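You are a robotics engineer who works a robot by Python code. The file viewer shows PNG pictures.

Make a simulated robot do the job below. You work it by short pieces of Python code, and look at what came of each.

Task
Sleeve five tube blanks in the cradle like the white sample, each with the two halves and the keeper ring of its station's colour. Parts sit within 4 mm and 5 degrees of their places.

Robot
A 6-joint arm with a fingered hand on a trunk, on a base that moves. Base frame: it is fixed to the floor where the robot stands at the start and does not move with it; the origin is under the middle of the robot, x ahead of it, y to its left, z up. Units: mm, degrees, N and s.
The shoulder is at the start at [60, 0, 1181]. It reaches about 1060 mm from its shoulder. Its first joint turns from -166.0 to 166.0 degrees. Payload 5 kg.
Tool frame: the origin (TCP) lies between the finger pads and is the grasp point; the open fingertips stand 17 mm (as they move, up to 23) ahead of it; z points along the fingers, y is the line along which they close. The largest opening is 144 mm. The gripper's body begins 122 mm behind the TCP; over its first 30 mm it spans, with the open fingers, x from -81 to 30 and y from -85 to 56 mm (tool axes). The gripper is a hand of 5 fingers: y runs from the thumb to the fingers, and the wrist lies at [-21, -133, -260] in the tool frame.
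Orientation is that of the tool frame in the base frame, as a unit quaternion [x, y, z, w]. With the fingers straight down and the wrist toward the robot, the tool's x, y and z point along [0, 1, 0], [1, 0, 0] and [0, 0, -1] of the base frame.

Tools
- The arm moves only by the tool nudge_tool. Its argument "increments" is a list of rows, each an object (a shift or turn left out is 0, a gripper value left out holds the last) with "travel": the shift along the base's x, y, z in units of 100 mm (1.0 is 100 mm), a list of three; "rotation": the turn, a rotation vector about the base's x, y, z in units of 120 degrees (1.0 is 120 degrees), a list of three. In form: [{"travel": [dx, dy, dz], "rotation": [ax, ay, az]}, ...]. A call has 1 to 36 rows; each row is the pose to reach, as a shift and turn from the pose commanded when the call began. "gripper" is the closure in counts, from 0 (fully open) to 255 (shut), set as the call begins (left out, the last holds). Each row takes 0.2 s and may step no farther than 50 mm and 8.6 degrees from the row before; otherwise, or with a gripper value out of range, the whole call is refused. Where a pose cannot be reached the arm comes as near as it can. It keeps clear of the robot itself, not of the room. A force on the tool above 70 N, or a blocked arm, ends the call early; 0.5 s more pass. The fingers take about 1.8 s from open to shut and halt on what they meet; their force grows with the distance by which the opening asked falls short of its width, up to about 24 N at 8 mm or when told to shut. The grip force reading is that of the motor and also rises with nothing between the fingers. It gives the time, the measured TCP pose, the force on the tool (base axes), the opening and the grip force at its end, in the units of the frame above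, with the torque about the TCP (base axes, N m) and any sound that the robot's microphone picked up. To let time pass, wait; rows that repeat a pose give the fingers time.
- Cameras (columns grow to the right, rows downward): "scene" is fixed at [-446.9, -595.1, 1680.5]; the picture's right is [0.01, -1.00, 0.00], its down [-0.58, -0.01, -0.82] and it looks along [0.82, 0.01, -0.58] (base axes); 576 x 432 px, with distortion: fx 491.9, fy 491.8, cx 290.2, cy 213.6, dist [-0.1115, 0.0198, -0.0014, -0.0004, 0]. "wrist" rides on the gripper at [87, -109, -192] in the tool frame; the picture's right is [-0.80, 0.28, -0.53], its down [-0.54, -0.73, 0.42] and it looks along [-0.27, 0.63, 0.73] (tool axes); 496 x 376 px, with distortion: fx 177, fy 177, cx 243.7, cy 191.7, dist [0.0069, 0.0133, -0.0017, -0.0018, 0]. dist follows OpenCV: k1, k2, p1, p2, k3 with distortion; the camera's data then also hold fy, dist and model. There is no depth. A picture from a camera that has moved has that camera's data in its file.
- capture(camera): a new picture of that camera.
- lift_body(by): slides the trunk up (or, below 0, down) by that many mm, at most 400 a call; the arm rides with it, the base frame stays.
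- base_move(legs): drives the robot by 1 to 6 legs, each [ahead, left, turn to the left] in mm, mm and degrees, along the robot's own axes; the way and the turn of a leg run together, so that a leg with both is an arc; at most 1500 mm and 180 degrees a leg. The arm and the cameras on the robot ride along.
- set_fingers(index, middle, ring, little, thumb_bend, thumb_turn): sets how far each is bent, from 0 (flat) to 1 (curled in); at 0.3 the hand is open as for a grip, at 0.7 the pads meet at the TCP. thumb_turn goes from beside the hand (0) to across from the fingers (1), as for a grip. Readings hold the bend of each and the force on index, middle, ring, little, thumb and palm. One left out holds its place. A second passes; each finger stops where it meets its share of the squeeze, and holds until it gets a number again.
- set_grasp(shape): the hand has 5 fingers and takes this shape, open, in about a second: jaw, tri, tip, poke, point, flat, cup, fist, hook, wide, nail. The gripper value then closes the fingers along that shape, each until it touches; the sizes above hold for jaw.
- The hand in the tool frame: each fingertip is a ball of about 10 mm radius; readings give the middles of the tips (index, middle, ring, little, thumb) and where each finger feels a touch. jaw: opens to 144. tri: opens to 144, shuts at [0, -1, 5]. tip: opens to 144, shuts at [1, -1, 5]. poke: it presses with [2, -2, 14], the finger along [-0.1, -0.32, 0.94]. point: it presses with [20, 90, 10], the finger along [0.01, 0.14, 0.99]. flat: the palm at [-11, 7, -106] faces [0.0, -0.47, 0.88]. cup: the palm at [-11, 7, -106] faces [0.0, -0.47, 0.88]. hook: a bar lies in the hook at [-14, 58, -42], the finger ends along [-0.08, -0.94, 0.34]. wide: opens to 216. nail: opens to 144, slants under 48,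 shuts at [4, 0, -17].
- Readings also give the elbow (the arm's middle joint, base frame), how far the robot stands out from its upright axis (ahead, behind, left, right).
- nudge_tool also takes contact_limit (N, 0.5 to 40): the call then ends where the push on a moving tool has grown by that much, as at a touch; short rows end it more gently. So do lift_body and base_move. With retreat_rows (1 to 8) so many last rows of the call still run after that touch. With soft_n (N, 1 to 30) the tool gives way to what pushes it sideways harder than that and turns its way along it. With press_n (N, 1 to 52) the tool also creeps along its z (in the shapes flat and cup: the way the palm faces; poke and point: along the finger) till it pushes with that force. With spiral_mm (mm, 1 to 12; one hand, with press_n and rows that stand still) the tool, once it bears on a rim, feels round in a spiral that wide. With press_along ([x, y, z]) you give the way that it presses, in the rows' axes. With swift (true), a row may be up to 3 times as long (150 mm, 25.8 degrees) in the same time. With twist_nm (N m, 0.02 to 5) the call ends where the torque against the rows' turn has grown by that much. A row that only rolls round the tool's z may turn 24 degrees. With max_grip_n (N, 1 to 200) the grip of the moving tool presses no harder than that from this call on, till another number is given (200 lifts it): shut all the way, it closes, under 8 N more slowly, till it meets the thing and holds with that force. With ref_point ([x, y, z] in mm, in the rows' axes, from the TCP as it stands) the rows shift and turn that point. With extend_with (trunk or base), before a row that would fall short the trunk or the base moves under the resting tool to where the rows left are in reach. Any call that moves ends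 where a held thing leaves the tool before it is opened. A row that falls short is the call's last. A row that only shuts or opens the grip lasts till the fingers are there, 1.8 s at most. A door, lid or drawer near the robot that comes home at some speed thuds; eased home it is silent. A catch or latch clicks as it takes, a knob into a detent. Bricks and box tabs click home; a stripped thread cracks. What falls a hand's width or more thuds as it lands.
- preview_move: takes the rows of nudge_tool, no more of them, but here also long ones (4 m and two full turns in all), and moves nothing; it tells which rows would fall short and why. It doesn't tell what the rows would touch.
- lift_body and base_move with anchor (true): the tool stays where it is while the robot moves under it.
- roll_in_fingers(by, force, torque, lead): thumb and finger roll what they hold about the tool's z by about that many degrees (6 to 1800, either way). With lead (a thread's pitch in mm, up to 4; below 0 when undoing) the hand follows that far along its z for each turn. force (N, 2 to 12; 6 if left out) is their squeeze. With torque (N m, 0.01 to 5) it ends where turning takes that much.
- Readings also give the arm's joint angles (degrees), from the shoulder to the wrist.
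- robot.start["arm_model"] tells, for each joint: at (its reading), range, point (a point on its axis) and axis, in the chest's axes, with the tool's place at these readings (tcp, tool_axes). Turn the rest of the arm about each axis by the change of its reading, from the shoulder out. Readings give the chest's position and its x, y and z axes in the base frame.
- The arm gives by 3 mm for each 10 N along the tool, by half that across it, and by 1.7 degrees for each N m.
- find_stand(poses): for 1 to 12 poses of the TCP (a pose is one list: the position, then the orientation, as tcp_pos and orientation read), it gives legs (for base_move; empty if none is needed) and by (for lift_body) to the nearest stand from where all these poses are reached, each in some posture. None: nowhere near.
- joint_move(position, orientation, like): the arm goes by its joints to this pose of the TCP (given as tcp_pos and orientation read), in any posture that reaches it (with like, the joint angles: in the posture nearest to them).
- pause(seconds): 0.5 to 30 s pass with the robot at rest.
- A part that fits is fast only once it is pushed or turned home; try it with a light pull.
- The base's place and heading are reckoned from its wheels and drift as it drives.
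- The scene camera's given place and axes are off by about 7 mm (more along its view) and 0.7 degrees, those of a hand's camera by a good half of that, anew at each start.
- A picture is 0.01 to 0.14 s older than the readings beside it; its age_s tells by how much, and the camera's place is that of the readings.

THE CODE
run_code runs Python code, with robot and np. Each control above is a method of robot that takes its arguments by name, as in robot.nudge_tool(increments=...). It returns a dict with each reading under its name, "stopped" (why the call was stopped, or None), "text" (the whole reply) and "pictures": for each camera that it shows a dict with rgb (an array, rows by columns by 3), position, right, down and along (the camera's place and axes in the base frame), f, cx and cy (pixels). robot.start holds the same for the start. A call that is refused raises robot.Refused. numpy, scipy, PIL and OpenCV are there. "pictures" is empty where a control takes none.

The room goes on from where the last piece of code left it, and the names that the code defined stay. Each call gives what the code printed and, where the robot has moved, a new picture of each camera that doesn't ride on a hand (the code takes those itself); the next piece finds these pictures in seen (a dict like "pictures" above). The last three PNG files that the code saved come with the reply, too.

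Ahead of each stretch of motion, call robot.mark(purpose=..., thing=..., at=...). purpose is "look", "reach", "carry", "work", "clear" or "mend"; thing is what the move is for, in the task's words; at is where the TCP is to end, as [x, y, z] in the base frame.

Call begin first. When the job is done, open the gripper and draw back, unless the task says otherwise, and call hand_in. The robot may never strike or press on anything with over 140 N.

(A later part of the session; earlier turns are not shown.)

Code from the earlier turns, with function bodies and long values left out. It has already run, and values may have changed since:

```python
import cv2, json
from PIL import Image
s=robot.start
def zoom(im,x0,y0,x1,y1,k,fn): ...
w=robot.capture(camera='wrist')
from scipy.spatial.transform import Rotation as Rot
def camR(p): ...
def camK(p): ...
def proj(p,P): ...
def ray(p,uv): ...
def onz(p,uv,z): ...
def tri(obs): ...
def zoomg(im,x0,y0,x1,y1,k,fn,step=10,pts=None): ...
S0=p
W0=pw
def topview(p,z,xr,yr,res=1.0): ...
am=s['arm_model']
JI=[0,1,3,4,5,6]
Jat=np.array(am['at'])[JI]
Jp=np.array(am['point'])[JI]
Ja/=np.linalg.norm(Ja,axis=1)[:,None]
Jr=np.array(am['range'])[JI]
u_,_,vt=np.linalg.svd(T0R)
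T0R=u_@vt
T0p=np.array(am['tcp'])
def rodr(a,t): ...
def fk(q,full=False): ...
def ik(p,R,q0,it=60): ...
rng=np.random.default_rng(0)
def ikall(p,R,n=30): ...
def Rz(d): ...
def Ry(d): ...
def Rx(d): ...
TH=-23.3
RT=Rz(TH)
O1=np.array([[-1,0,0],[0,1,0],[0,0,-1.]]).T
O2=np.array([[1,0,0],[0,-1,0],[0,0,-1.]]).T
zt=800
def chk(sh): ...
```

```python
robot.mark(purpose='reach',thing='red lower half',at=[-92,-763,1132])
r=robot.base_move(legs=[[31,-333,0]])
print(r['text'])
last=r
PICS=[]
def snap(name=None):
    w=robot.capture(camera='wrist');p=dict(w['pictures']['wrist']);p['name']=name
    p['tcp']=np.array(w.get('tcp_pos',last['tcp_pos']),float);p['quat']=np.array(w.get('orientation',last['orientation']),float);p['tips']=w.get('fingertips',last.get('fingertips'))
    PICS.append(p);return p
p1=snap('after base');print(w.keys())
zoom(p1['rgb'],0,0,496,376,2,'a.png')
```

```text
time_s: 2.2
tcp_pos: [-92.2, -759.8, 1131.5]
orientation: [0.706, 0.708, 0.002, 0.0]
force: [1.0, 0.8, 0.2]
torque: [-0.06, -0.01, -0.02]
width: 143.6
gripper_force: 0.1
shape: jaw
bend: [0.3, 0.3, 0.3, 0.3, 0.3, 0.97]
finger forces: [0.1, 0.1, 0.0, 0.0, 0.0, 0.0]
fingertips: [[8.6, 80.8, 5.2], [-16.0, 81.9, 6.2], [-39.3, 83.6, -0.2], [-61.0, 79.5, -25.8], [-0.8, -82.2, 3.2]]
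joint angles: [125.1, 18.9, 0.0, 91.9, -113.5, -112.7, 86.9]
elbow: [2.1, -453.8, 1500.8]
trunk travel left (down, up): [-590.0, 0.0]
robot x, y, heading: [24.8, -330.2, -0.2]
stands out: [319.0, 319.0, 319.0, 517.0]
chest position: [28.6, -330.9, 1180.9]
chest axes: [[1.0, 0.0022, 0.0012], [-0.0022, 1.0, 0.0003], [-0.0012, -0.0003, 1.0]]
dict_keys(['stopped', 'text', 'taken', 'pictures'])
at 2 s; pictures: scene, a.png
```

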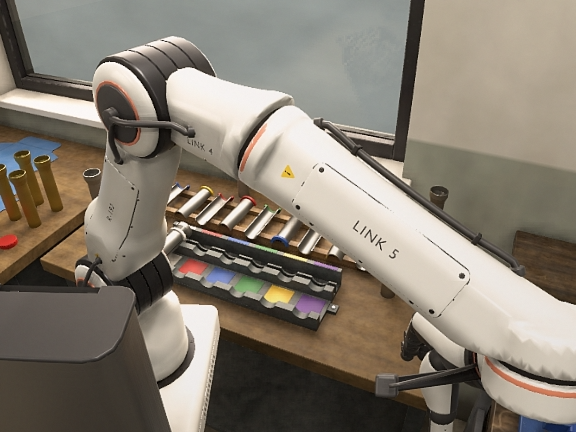

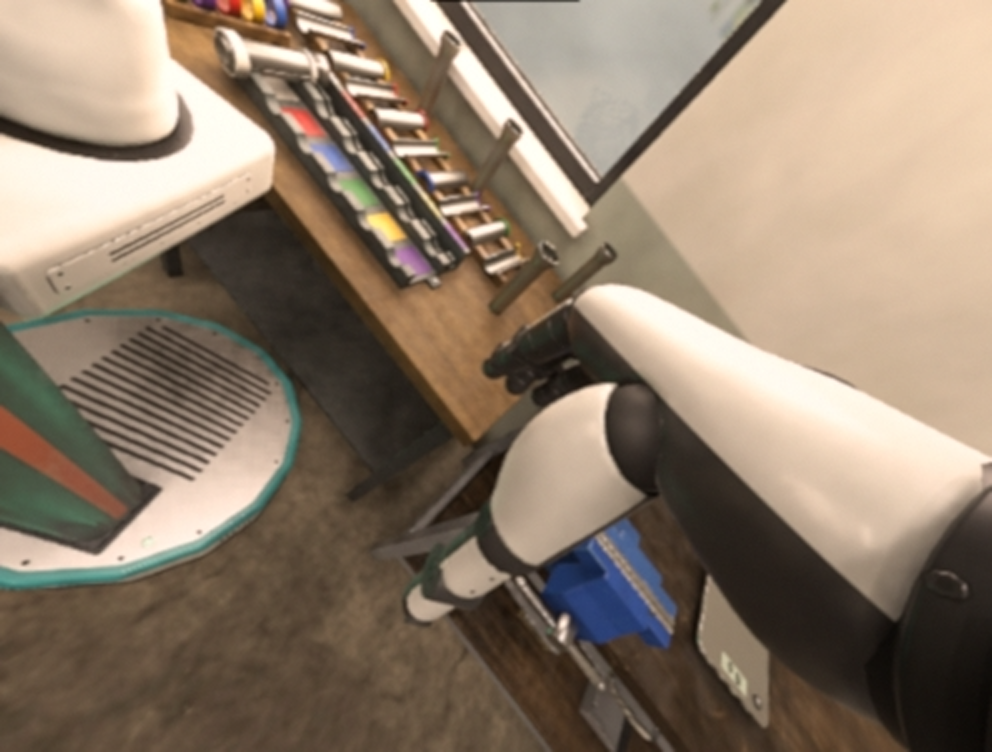

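```python
from scipy.spatial.transform import Slerp
def B(P): return RT@np.array(P,float)       # table frame -> base
def Tt(P): return RT.T@np.array(P,float)
def meas(r=None):
    r=r or last
    return np.array(r['tcp_pos'],float),Rot.from_quat(r['orientation']).as_matrix()
cmd=list(meas())
def show(r=None):
    r=r or last
    p,R=meas(r)
    print('t',r['time_s'],'stop',r['stopped'],'tcpT',Tt(p),'cmdT',Tt(cmd[0]),'rot err',np.degrees(RT.T@Rot.from_matrix(R@cmd[1].T).as_rotvec()),'F',Tt(r['force']),'M',Tt(r['torque']),'w',r['width'],'g',r['gripper_force'],'ff',r['finger forces'],'q',np.array(r['joint angles'])[JI],'chest z',r['chest position'][2])
    ex=[l for l in r['text'].split('\n') if not any(l.startswith(k) for k in ('time_s','tcp_pos','orientation','force','torque','width','gripper_force','shape','bend','finger','joint angles','elbow','trunk travel','robot x','stands out','chest'))]
    if ex: print('   ',ex)
def dense(wps,blend=40):
    # wps: list of (p,R[,blend]) in the base frame, first = start
    P=[np.array(w[0],float) for w in wps];Q=[Rot.from_matrix(w[1]) for w in wps]
    def lerp(a,b,t): return (a[0]+(b[0]-a[0])*t, a[1]*Rot.from_rotvec((a[1].inv()*b[1]).as_rotvec()*t))
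    N=list(zip(P,Q));out=[N[0]];cur=N[0]
    def L(a,b): return max(np.linalg.norm(a[0]-b[0]),np.degrees((a[1].inv()*b[1]).magnitude())*3,1e-6)
    for i in range(1,len(N)):
        if i<len(N)-1:
            bl=wps[i][2] if len(wps[i])>2 else blend
            a=lerp(N[i],N[i-1],min(.5 if i>1 else .9,bl/L(N[i],N[i-1])));b=lerp(N[i],N[i+1],min(.5 if i<len(N)-2 else .9,bl/L(N[i],N[i+1])))
            for t in np.linspace(0,1,30)[1:]: out.append(lerp(cur,a,t))
            for t in np.linspace(0,1,30)[1:]: out.append(lerp(lerp(a,N[i],t),lerp(N[i],b,t),t))
            cur=b
        else:
            for t in np.linspace(0,1,30)[1:]: out.append(lerp(cur,N[i],t))
    return out
def timed(D,v=42,w=7.5,v0=10,v1=6,acc=11):
    ds=np.array([max(np.linalg.norm(b[0]-a[0]),np.degrees((a[1].inv()*b[1]).magnitude())*v/w) for a,b in zip(D[:-1],D[1:])])+1e-9
    S=np.r_[0,np.cumsum(ds)];Ltot=S[-1]
    ss=np.linspace(0,Ltot,400)
    vel=np.minimum(v,np.minimum(np.sqrt(v0**2*.4+2*acc*ss),np.sqrt(v1**2*.4+2*acc*.7*(Ltot-ss))))
    t=np.r_[0,np.cumsum(np.diff(ss)/(.5*(vel[1:]+vel[:-1])))]
    n=max(1,int(np.ceil(t[-1])));sk=np.interp(np.arange(1,n+1)*t[-1]/n,t,ss)
    PP=np.array([d[0] for d in D]);sl=Slerp(S,Rot.concatenate([d[1] for d in D]))
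    return [(np.array([np.interp(x,S,PP[:,j]) for j in range(3)]),sl(min(x,Ltot)).as_matrix()) for x in sk]
def torows(poses):
    return [{'travel':((p-cmd[0])/100).tolist(),'rotation':(np.degrees(Rot.from_matrix(R@cmd[1].T).as_rotvec())/120).tolist()} for p,R in poses]
def plan(wps,blend=40,**k):
    W=[(cmd[0],cmd[1])]+[(B(w[0]),RT@w[1])+tuple(w[2:]) for w in wps]
    return timed(dense(W,blend),**k)
def chest(): return np.array(last['chest position']),np.array(last['chest axes']).T
def simq(poses,pr=True):
    q=np.array(last['joint angles'])[JI];c,C=chest();Q=[];good=True
    for p,R in poses:
        q,ok=ik(C.T@(p-c),C.T@R,q);Q.append(q);good&=ok
    Q=np.array(Q)
    if pr: print('rows',len(poses),'ok',good,'min',Q.min(0).round(),'max',Q.max(0).round(),'maxstep',np.abs(np.diff(np.r_[[np.array(last['joint angles'])[JI]],Q],axis=0)).max(0).round())
    return good,Q
def run(poses,quiet=False,**kw):
    global last,cmd
    while poses:
        part,poses=poses[:36],poses[36:]
        r=robot.nudge_tool(increments=torows(part),**kw);last=r
        if r['stopped']:
            cmd=list(meas());break
        cmd=[part[-1][0].copy(),part[-1][1].copy()]
    if not quiet: show()
    return last
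def go(wps,blend=40,v=42,w=7.5,v0=10,v1=6,hold=0,**kw):
    ps=plan(wps,blend,v=v,w=w,v0=v0,v1=v1);ps+= [ps[-1]]*hold
    ok,_=simq(ps,False)
    if not ok: simq(ps); raise Exception('ik')
    return run(ps,**kw)
def mark(purpose,thing,P): robot.mark(purpose=purpose,thing=thing,at=[float(round(x,1)) for x in B(P)])
print(tri([(seen['scene'],(218,307)),(p1,(136.5,71))]))
mark('reach','blue lower half',[610,-400,990])
last=robot.set_grasp(shape='tri');print(last['text'])
R0=RT.T@cmd[1]
ps=plan([([480,-640,1090],Rz(-35)@O1,200),([610,-400,990],O1)]);simq(ps)
print(Tt(cmd[0]))
```

```text
(array([ 169.71, -453.56, 1031.18]), [array([-1.3,  2.8]), array([ 2.3, -1.2])])
time_s: 3.1
tcp_pos: [-91.8, -761.8, 1132.3]
orientation: [0.706, 0.708, 0.002, 0.0]
force: [-0.5, -1.2, 0.1]
torque: [0.0, 0.0, -0.03]
width: 142.2
gripper_force: 0.0
shape: tri
bend: [0.31, 0.3, 0.93, 0.93, 0.31, 0.97]
finger forces: [0.0, 0.0, 0.1, 0.1, 0.0, 0.0]
fingertips: [[12.1, 80.7, 4.9], [-13.4, 81.5, 6.0], [-36.2, -9.3, -75.2], [-51.9, -13.2, -81.0], [-0.8, -82.2, 3.2]]
joint angles: [125.0, 19.1, 0.0, 91.8, -113.5, -112.7, 86.9]
elbow: [5.2, -456.4, 1501.2]
trunk travel left (down, up): [-590.0, 0.0]
robot x, y, heading: [24.9, -330.3, -0.2]
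stands out: [319.0, 319.0, 319.0, 519.0]
chest position: [29.4, -332.6, 1179.7]
chest axes: [[1.0, 0.0021, 0.0012], [-0.0021, 1.0, 0.0009], [-0.0012, -0.0009, 1.0]]
rows 17 ok True min [  56.   15.   93. -123. -113.   66.] max [ 124.   21.  111. -114.  -87.   86.] maxstep [5. 1. 2. 1. 2. 2.]
[ 215.85 -734.3  1131.5 ]
at 3 s; pictures: scene
```

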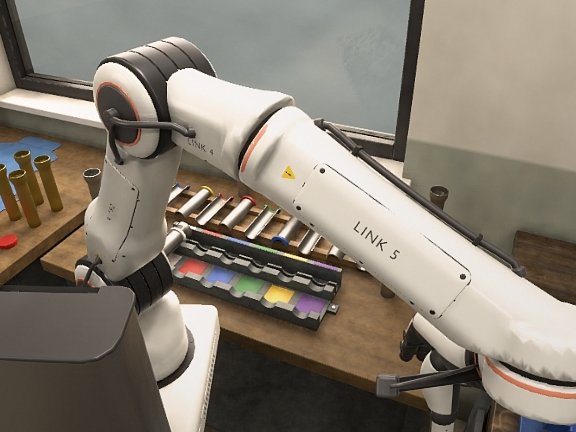

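```python
cmd=list(meas())
go([([480,-640,1090],Rz(-35)@O1,200),([610,-400,990],O1)],gripper=140)
print(last['fingertips'],last['bend'])
p2=snap('s1');zoom(p2['rgb'],0,0,496,376,3,'a.png')
```

```text
t 7.7 stop None tcpT [ 610.43 -398.55  991.  ] cmdT [ 610. -400.  990.] rot err [-0.02  0.11 -0.02] F [-0.57  0.3   0.  ] M [-0.04 -0.02 -0.02] w 63.4 g 0.0 ff [0.0, 0.0, 0.1, 0.1, 0.1, 0.0] q [  55.5   20.7  111.3 -122.8  -86.3   66.4] chest z 1181.2
    ["joints allow a turn about the tool's z of: [100.0, -100.0]"]
[[12.3, 43.6, 6.1], [-13.1, 42.2, 5.9], [-34.8, -10.4, -77.3], [-53.0, -12.7, -88.3], [0.0, -43.5, 5.2]] [0.52, 0.52, 0.95, 0.96, 0.53, 1.0]
at 8 s; pictures: scene, a.png
```

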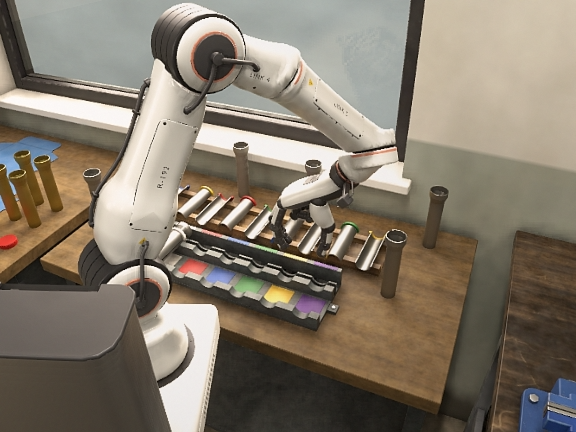

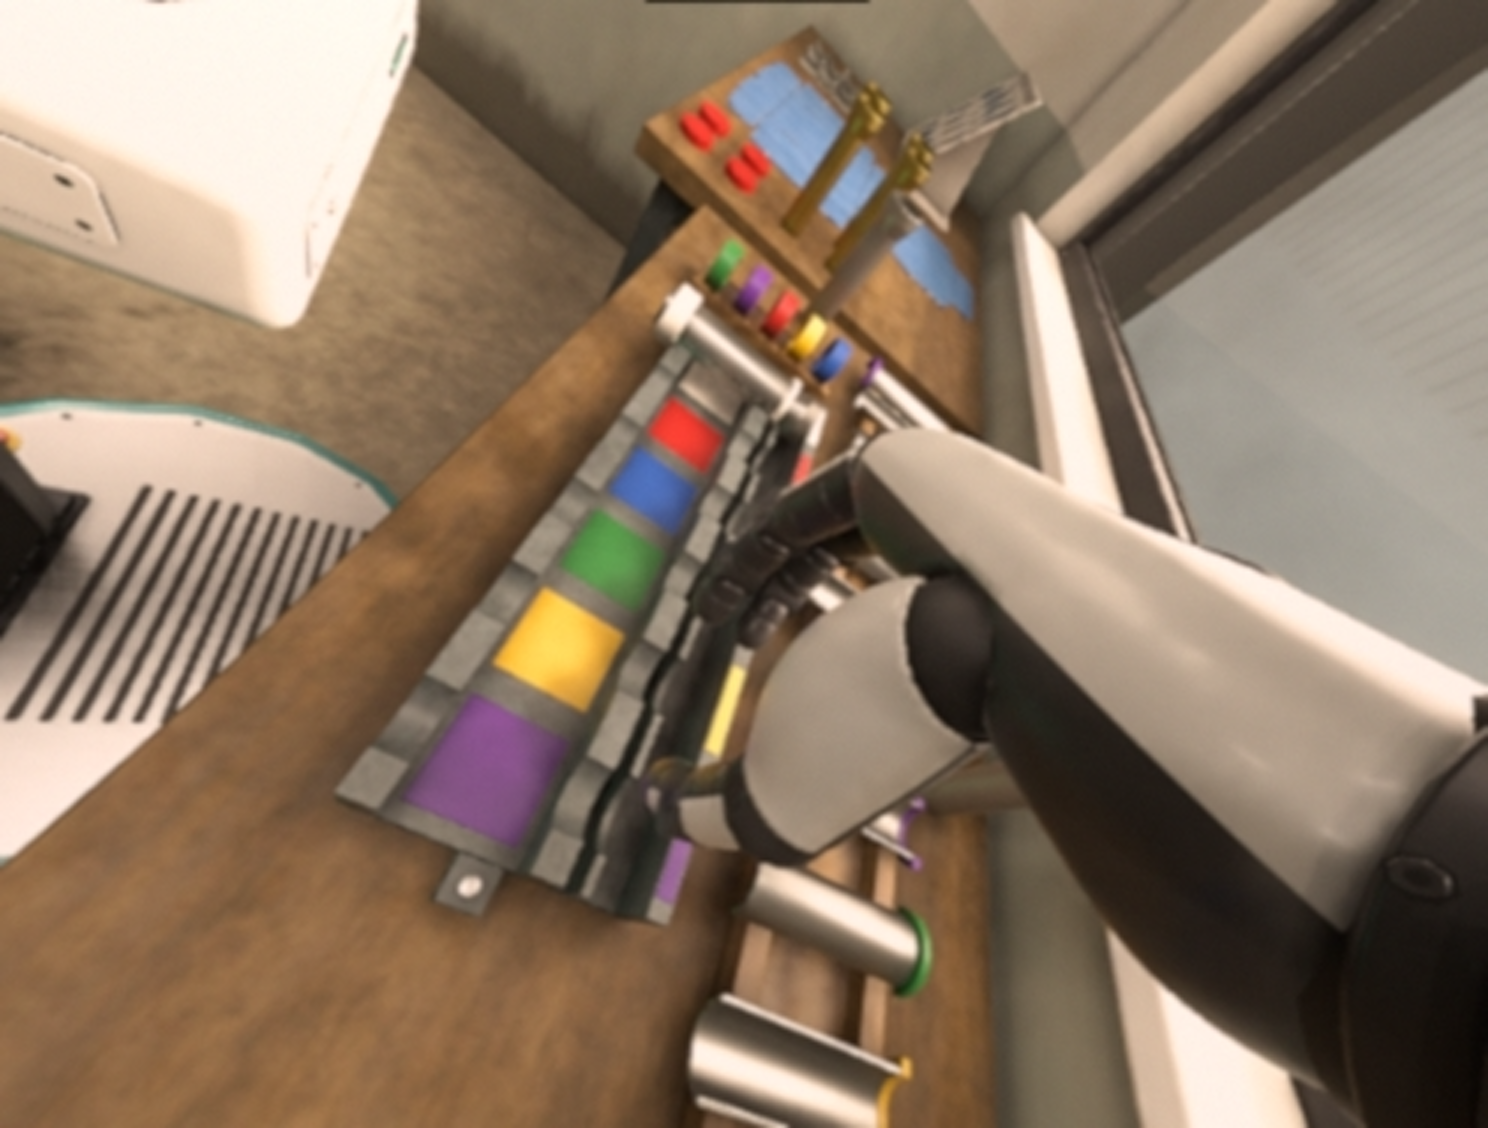

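```python
mark('reach','blue lower half',[790,110,935])
go([([690,-190,945],O1)])
p3=snap('s2');zoom(p3['rgb'],0,0,496,376,3,'a.png')
go([([750,40,935],O1)])
p4=snap('s3');zoom(p4['rgb'],0,0,496,376,3,'b.png')
```

```text
t 10.2 stop None tcpT [ 690.77 -187.68  946.5 ] cmdT [ 690. -190.  945.] rot err [-0.14  0.09 -0.02] F [ 0.17  0.62 -0.8 ] M [ 0.01 -0.02  0.05] w 63.4 g 0.1 ff [0.0, 0.0, 0.0, 0.1, 0.0, 0.0] q [  29.4   26.4  110.6 -116.5  -67.1   72.3] chest z 1182.2
    ["joints allow a turn about the tool's z of: [70.0, -130.0]"]
t 13.1 stop None tcpT [749.53  41.45 935.3 ] cmdT [750.  40. 935.] rot err [-0.14  0.09 -0.02] F [ 0.15 -0.59  0.5 ] M [-0.   -0.02  0.04] w 63.4 g 0.1 ff [0.0, 0.1, 0.0, 0.0, 0.0, 0.1] q [   5.8   37.9   93.1 -115.2  -56.8   88.9] chest z 1181.0
    ["joints allow a turn about the tool's z of: [50.0, -160.0]"]
at 13 s; pictures: scene, a.png, b.png
```

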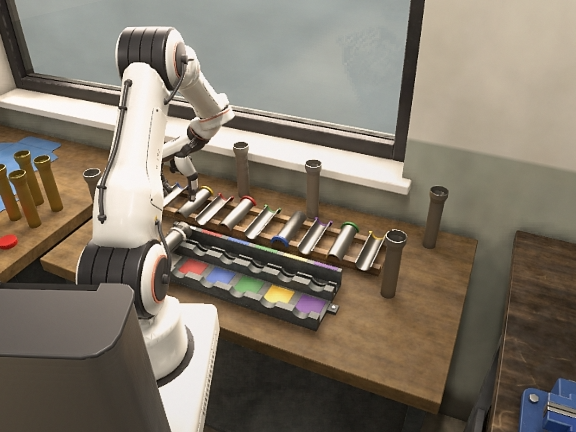

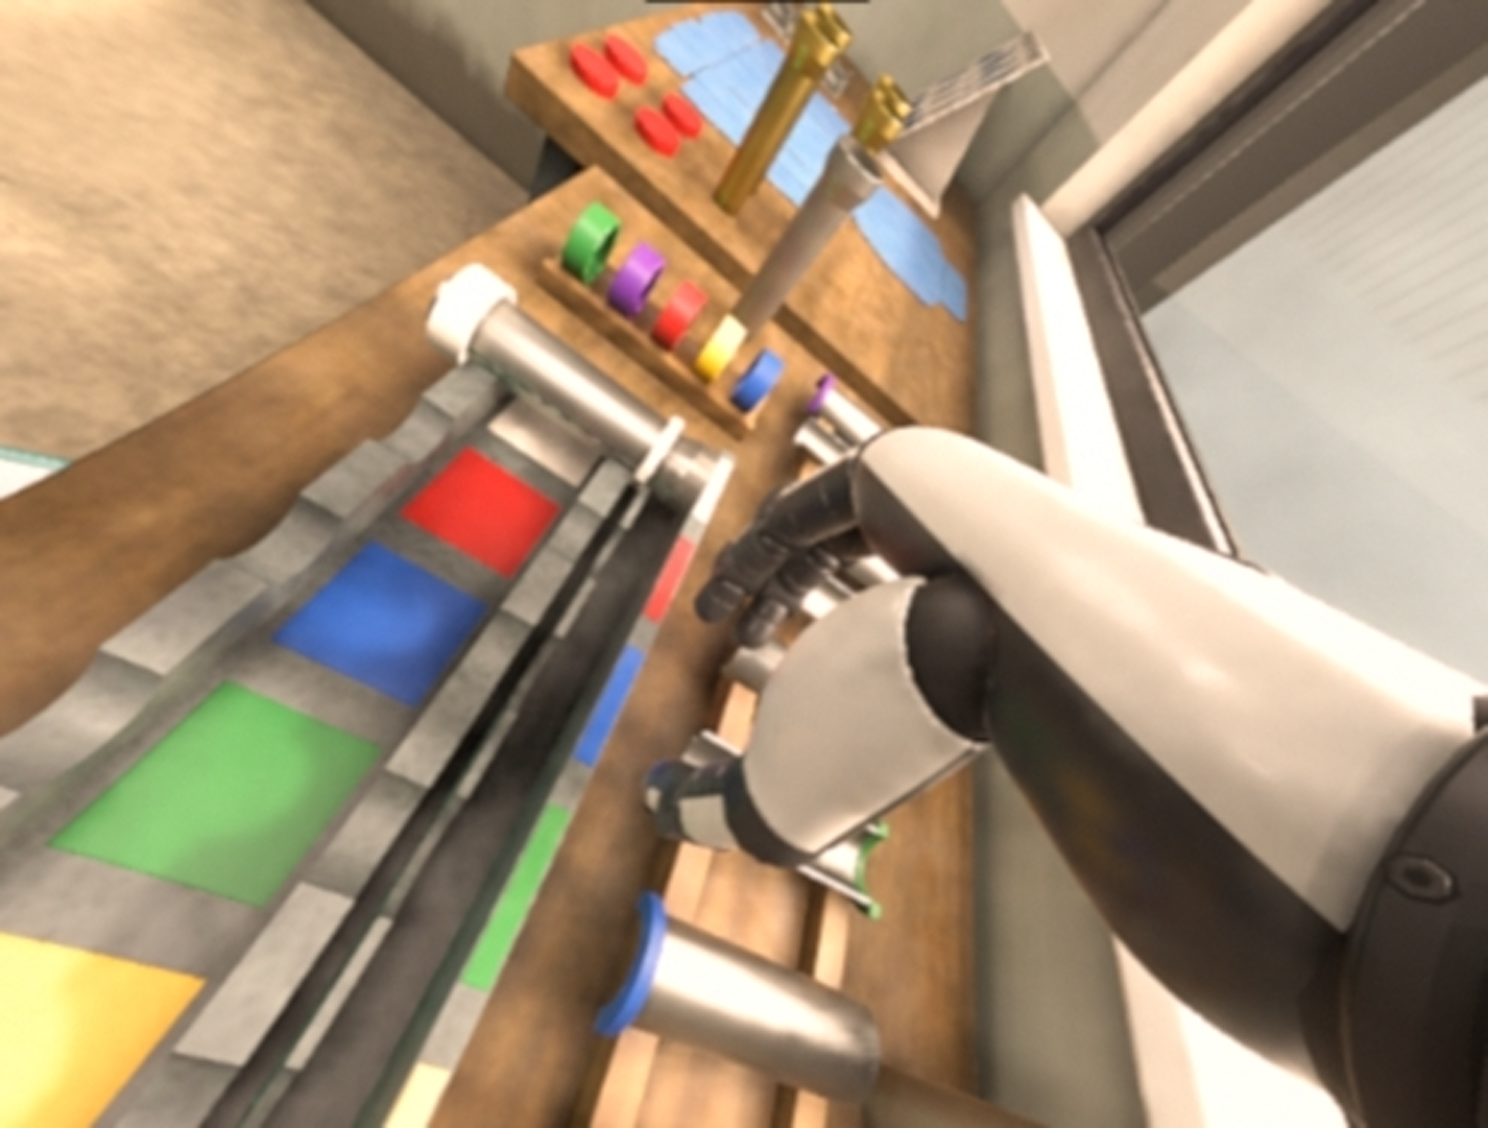

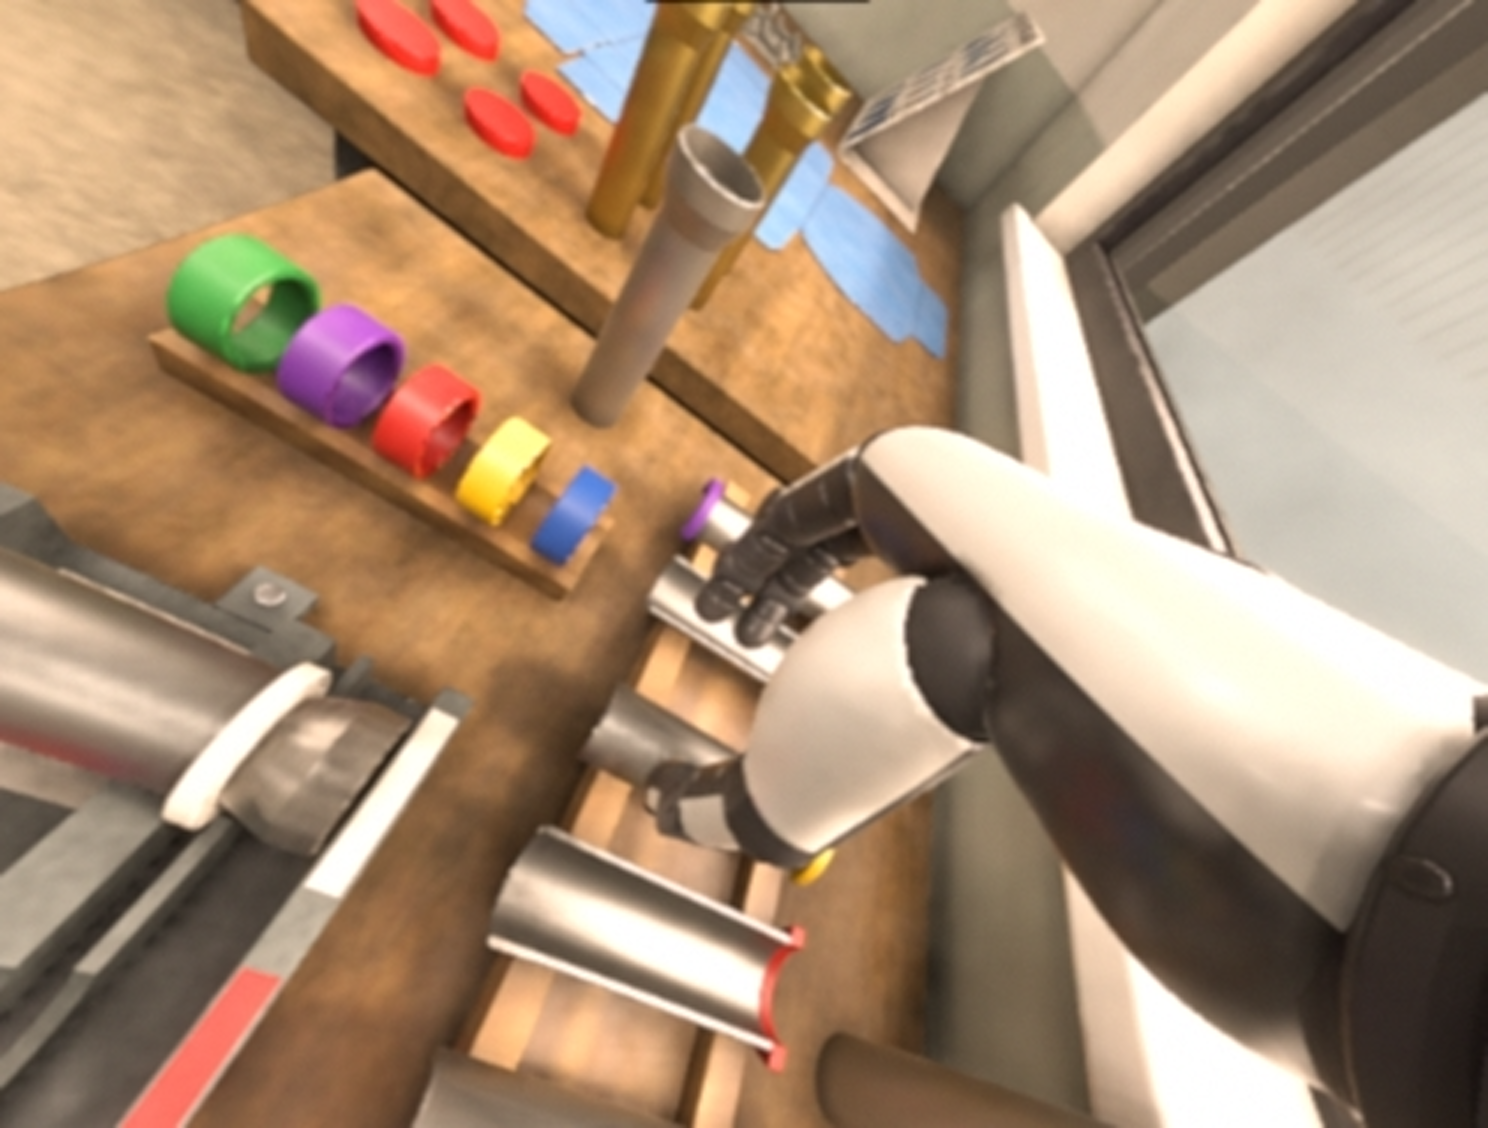

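```python
from scipy.ndimage import map_coordinates, gaussian_filter
def c3(x,y): return np.array([x/3-1/3,y/3-1/3])
def sample(img,uv):
    return np.stack([map_coordinates(img[...,c].astype(float),[uv[...,1],uv[...,0]],order=3,mode='nearest',prefilter=False) for c in range(3)],-1)
def edgefind(img,pts,nrm,rad=2.5,sign=0,wt=None):
    ts=np.arange(-rad-1,rad+1.01,.25)
    uv=pts[:,None,:]+ts[None,:,None]*nrm[:,None,:]
    I=sample(img,uv);G=np.gradient(I,.25,axis=1)
    if wt is not None: g=G@np.array(wt,float)
    elif sign: g=sign*G.sum(-1)/1.732
    else: g=np.linalg.norm(G,axis=-1)
    g=g[:,4:-4];t=ts[4:-4];k=g.argmax(1);ok=(k>0)&(k<len(t)-1);k=np.clip(k,1,len(t)-2);i=np.arange(len(k))
    a,b,c=g[i,k-1],g[i,k],g[i,k+1];off=t[k]+.25*.5*(a-c)/(a-2*b+c-1e-9)
    return pts+off[:,None]*nrm,np.where(ok,b,0)
def refquad(p,Q):
    Q=np.array(Q,float)
    for it in range(2):
        Ls=[]
        for i in range(4):
            a,b=Q[i],Q[(i+1)%4];d=(b-a)/np.linalg.norm(b-a);n=np.array([-d[1],d[0]])
            t=np.linspace(.2,.8,15)[:,None];e,g=edgefind(p['rgb'],a+(b-a)*t,np.tile(n,(15,1)),2)
            e=e[g>0];m=e.mean(0);dd=np.linalg.svd(e-m)[2][0];Ls.append((m,dd))
        Q=np.array([ (lambda A,Bq:A[0]+A[1]*np.linalg.solve(np.c_[A[1],-Bq[1]],Bq[0]-A[0])[0])(Ls[i-1],Ls[i]) for i in range(4)])
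    return Q
quads={('s1','purple'):[(476,695),(569,738),(517,848),(404,800)],('s1','yellow'):[(546,588),(624,632),(585,712),(494,662)],('s1','green'):[(597,509),(666,555),(635,611),(561,565)],('s1','blue'):[(639,447),(697,487),(677,534),(609,491)],('s1','red'):[(672,398),(724,437),(706,472),(649,433)],
('s2','red'):[(470,447),(559,507),(508,577),(401,514)],('s2','blue'):[(373,542),(488,605),(415,708),(273,637)],('s2','green'):[(225,682),(381,747),(262,906),(48,846)]}
PN={p['name']:p for p in PICS}
QR={k:refquad(PN[k[0]],[c3(*x) for x in v]) for k,v in quads.items()}
for col in('red','blue','green'):
    for i in range(4):
        X,res=tri([(PN['s1'],QR['s1',col][i]),(PN['s2'],QR['s2',col][i])]);print(col,i,Tt(X),res)
def topT(p,z,ur,vr,res=.5):
    us=np.arange(ur[1],ur[0],-res);vs=np.arange(vr[1],vr[0],-res)
    U,V=np.meshgrid(us,vs,indexing='ij')
    P=np.c_[U.ravel(),V.ravel(),np.full(U.size,z)]@RT.T
    uv=proj(p,P).astype(np.float32);uv[((P-p['position'])@p['along'])<10]=-10
    c=cv2.remap(p['rgb'],uv[:,0].reshape(U.shape),uv[:,1].reshape(U.shape),cv2.INTER_CUBIC)
    st=20
    for u in range(int(ur[0]//st+1)*st,int(ur[1]),st):
        y=int((ur[1]-u)/res);cv2.putText(c,str(u),(2,y+4),0,.38,(0,255,255),1)
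        for v in range(int(vr[0]//st+1)*st,int(vr[1]),st): cv2.circle(c,(int((vr[1]-v)/res),y),1,(0,255,255),-1)
    for v in range(int(vr[0]//st+1)*st,int(vr[1]),st): cv2.putText(c,str(v),(int((vr[1]-v)/res)-14,12),0,.35,(0,255,255),1)
    return c
def save(c,fn): Image.fromarray(c).save(fn)
save(topT(p2,830,(470,800),(-530,100)),'a.png');save(topT(p3,830,(470,920),(-420,230)),'b.png');save(topT(p4,850,(500,950),(-170,330),.4),'c.png')
```

```text
code12:23: RuntimeWarning: Mean of empty slice.
  e=e[g>0];m=e.mean(0);dd=np.linalg.svd(e-m)[2][0];Ls.append((m,dd))
numpy/_core/_methods.py:136: RuntimeWarning: invalid value encountered in divide
  ret = um.true_divide(
red 0 [518.   -83.97 850.86] [array([0.1, 0.4]), array([-0.2, -0.6])]
red 1 [581.34 -83.38 851.37] [array([0.2, 0.5]), array([-0.3, -0.7])]
red 2 [ 581.74 -144.9   851.42] [array([0.3, 0.6]), array([-0.6, -0.9])]
red 3 [ 518.65 -145.68  851.76] [array([0.2, 0.5]), array([-0.4, -0.8])]
blue 0 [ 519.08 -165.86  852.04] [array([0.2, 0.6]), array([-0.5, -0.9])]
blue 1 [nan nan nan] [array([nan, nan]), array([nan, nan])]
blue 2 [nan nan nan] [array([nan, nan]), array([nan, nan])]
blue 3 [ 520.07 -228.1   853.29] [array([0.3, 0.6]), array([-0.8, -1.1])]
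green 0 [ 520.9  -248.29  853.52] [array([0.2, 0.5]), array([-0.6, -0.8])]
green 1 [ 582.46 -246.34  850.74] [array([0.6, 0.9]), array([-1.2, -1.5])]
green 2 [ 586.88 -309.61  855.22] [array([-0.4, -0.5]), array([0.8, 0.9])]
green 3 [ 519.85 -308.64  852.6 ] [array([0.7, 1.1]), array([-2.2, -2.1])]
at 13 s; pictures: a.png, b.png, c.png
```

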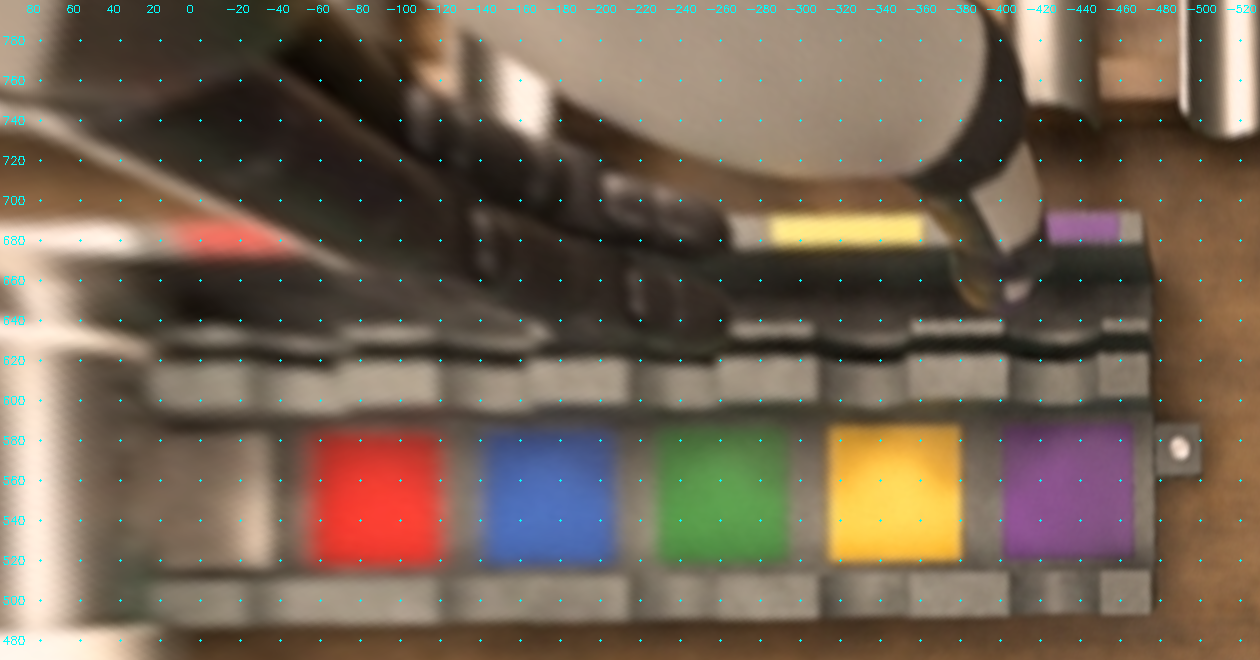

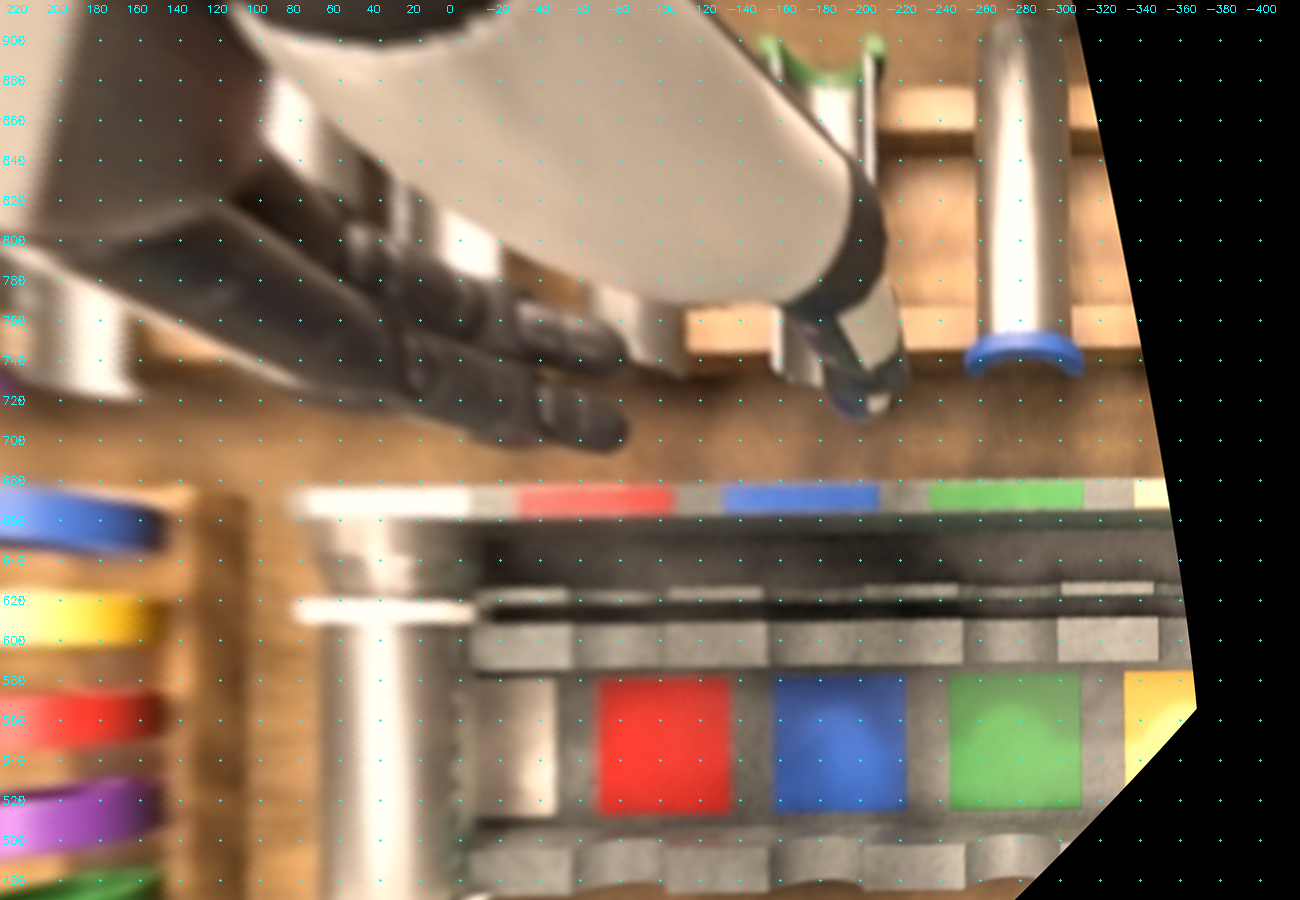

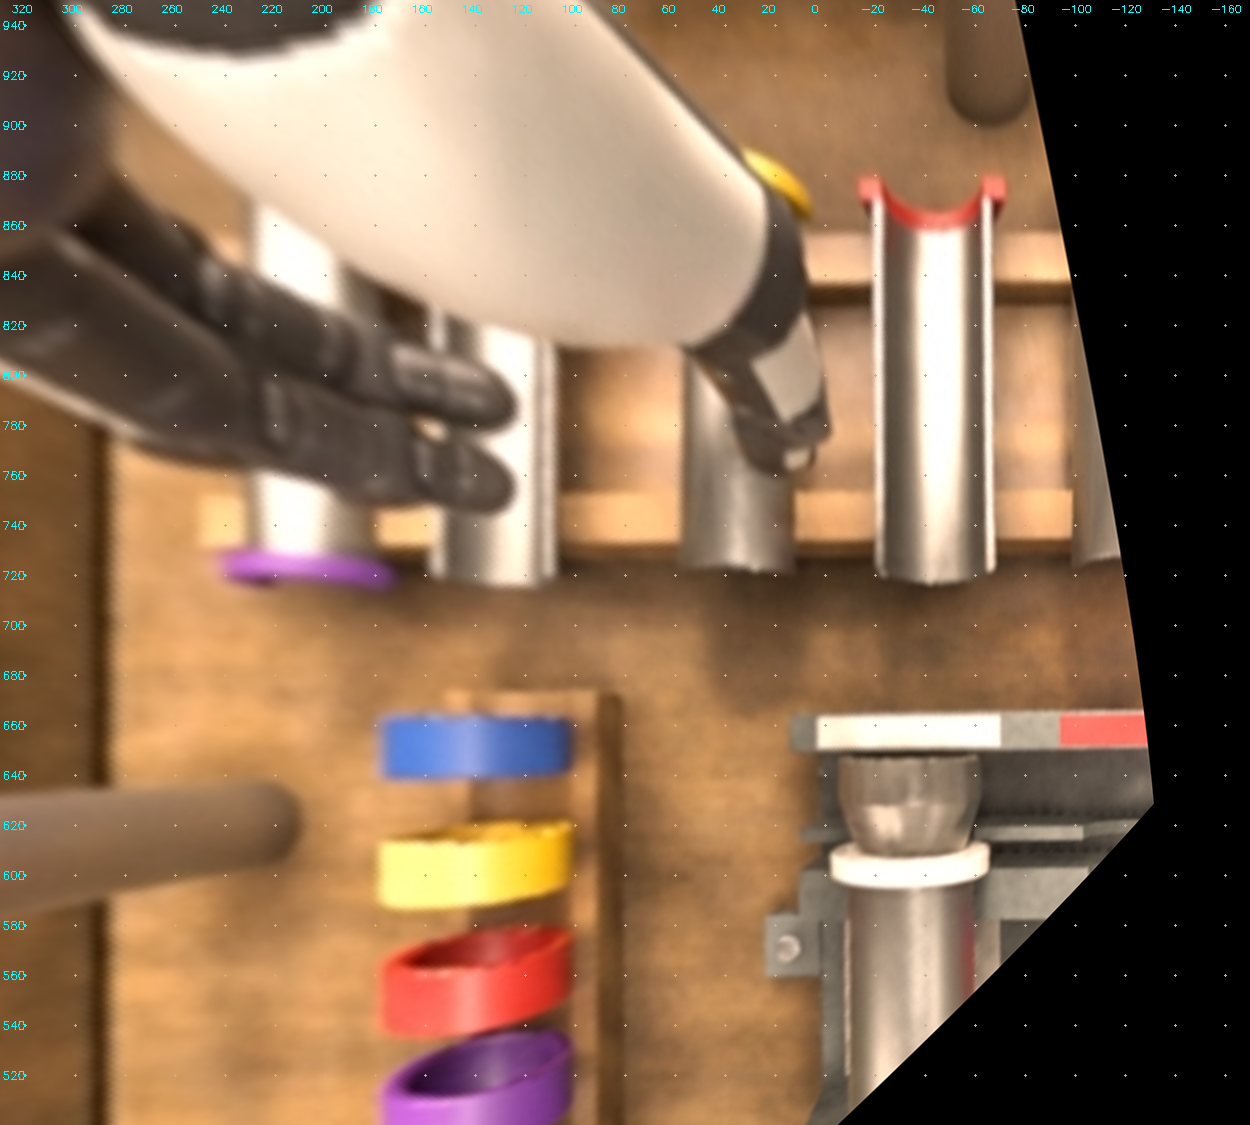

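```python
def ccam(p,dc):
    # corrected camera: dc = rotvec(deg, camera axes), shift(mm, camera axes)
    Rm=camR(p) if '_R' not in p else p['_R']; p['_R']=Rm
    R2=Rot.from_rotvec(np.radians(dc[:3])).as_matrix().T@Rm
    q=dict(p);q.pop('_R');q['position']=p['position']+Rm.T@dc[3:6];q['right'],q['down'],q['along']=R2;return q
def camR(p): 
    M=np.array([p['right'],p['down'],p['along']],float)
    u,_,vt=np.linalg.svd(M); return u@vt
COLS=['white','red','blue','green','yellow','purple']
# rough triangulation of other features
def t3(*obs): 
    X,res=tri([(PN[n],c3(*xy)) for n,xy in obs]);return Tt(X),res
print('red stripe FL',t3(('s2',(682,538)),('s3',(243,968))))
print('red stripe BL',t3(('s2',(695,541)),('s3',(280,977))))
print('yellow stripe FL',t3(('s1',(733,665)),('s2',(420,1064))))
print('rear saddle top yellow/green FR',t3(('s1',(588,750)),('s2',(179,1053))))
print('rear saddle top yellow/green FL',t3(('s1',(612,696)),('s2',(301,882))))
print('front saddle top g/b FR',t3(('s1',(512,556)),('s2',(104,651))))
print('front saddle top g/b BR',t3(('s1',(540,574)),('s2',(166,675))))
print('table FL',t3(('s1',(704,206)),('s2',(597,166)),('s3',(370,168))))
print('ringrack FR top',t3(('s2',(540,263)),('s3',(149,340))))
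print('ringrack BR bottom',t3(('s2',(742,438)),('s3',(560,600))))
print('t1 top',t3(('s1',(905,207)),('s2',(860,162)),('s3',(721,165))))
zoomg(p2['rgb'],100,120,290,320,6,'a.png');zoomg(p3['rgb'],0,170,240,376,5,'b.png');zoomg(p4['rgb'],0,150,180,376,6,'c.png')
```

```text
red stripe FL (array([652.4 , -88.96, 897.41]), [array([0.6, 0.6]), array([-1.5, -1.1])])
red stripe BL (array([660.69, -88.09, 900.69]), [array([1., 1.]), array([-2.5, -1.8])])
yellow stripe FL (array([ 651.93, -327.9 ,  895.22]), [array([0.8, 0.7]), array([-1.6, -1.6])])
rear saddle top yellow/green FR (array([ 603.6 , -370.05,  754.6 ]), [array([-3.8, -5.6]), array([ 5.8, 11.6])])
rear saddle top yellow/green FL (array([ 602.78, -310.68,  736.15]), [array([-3.7, -6.6]), array([ 5.6, 11.6])])
front saddle top g/b FR (array([ 469.3 , -255.35,  765.28]), [array([-2.2, -7.6]), array([ 5.6, 13. ])])
front saddle top g/b BR (array([ 495.06, -255.5 ,  765.2 ]), [array([-2.4, -7.9]), array([ 5.3, 13.3])])
table FL (array([414.23, 297.96, 841.47]), [array([0.4, 0.1]), array([-0.8,  0.5]), array([ 0.2, -0.9])])
ringrack FR top (array([468.94,  84.31, 863.26]), [array([0.4, 1.2]), array([-1.6, -2. ])])
ringrack BR bottom (array([669.43,  81.77, 853.49]), [array([0.7, 0.8]), array([-1.2, -1.2])])
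t1 top (array([ 617.43,  257.15, 1011.47]), [array([0.4, 0.3]), array([-1.,  0.]), array([ 0.5, -0.6])])
at 13 s; pictures: a.png, b.png, c.png
```

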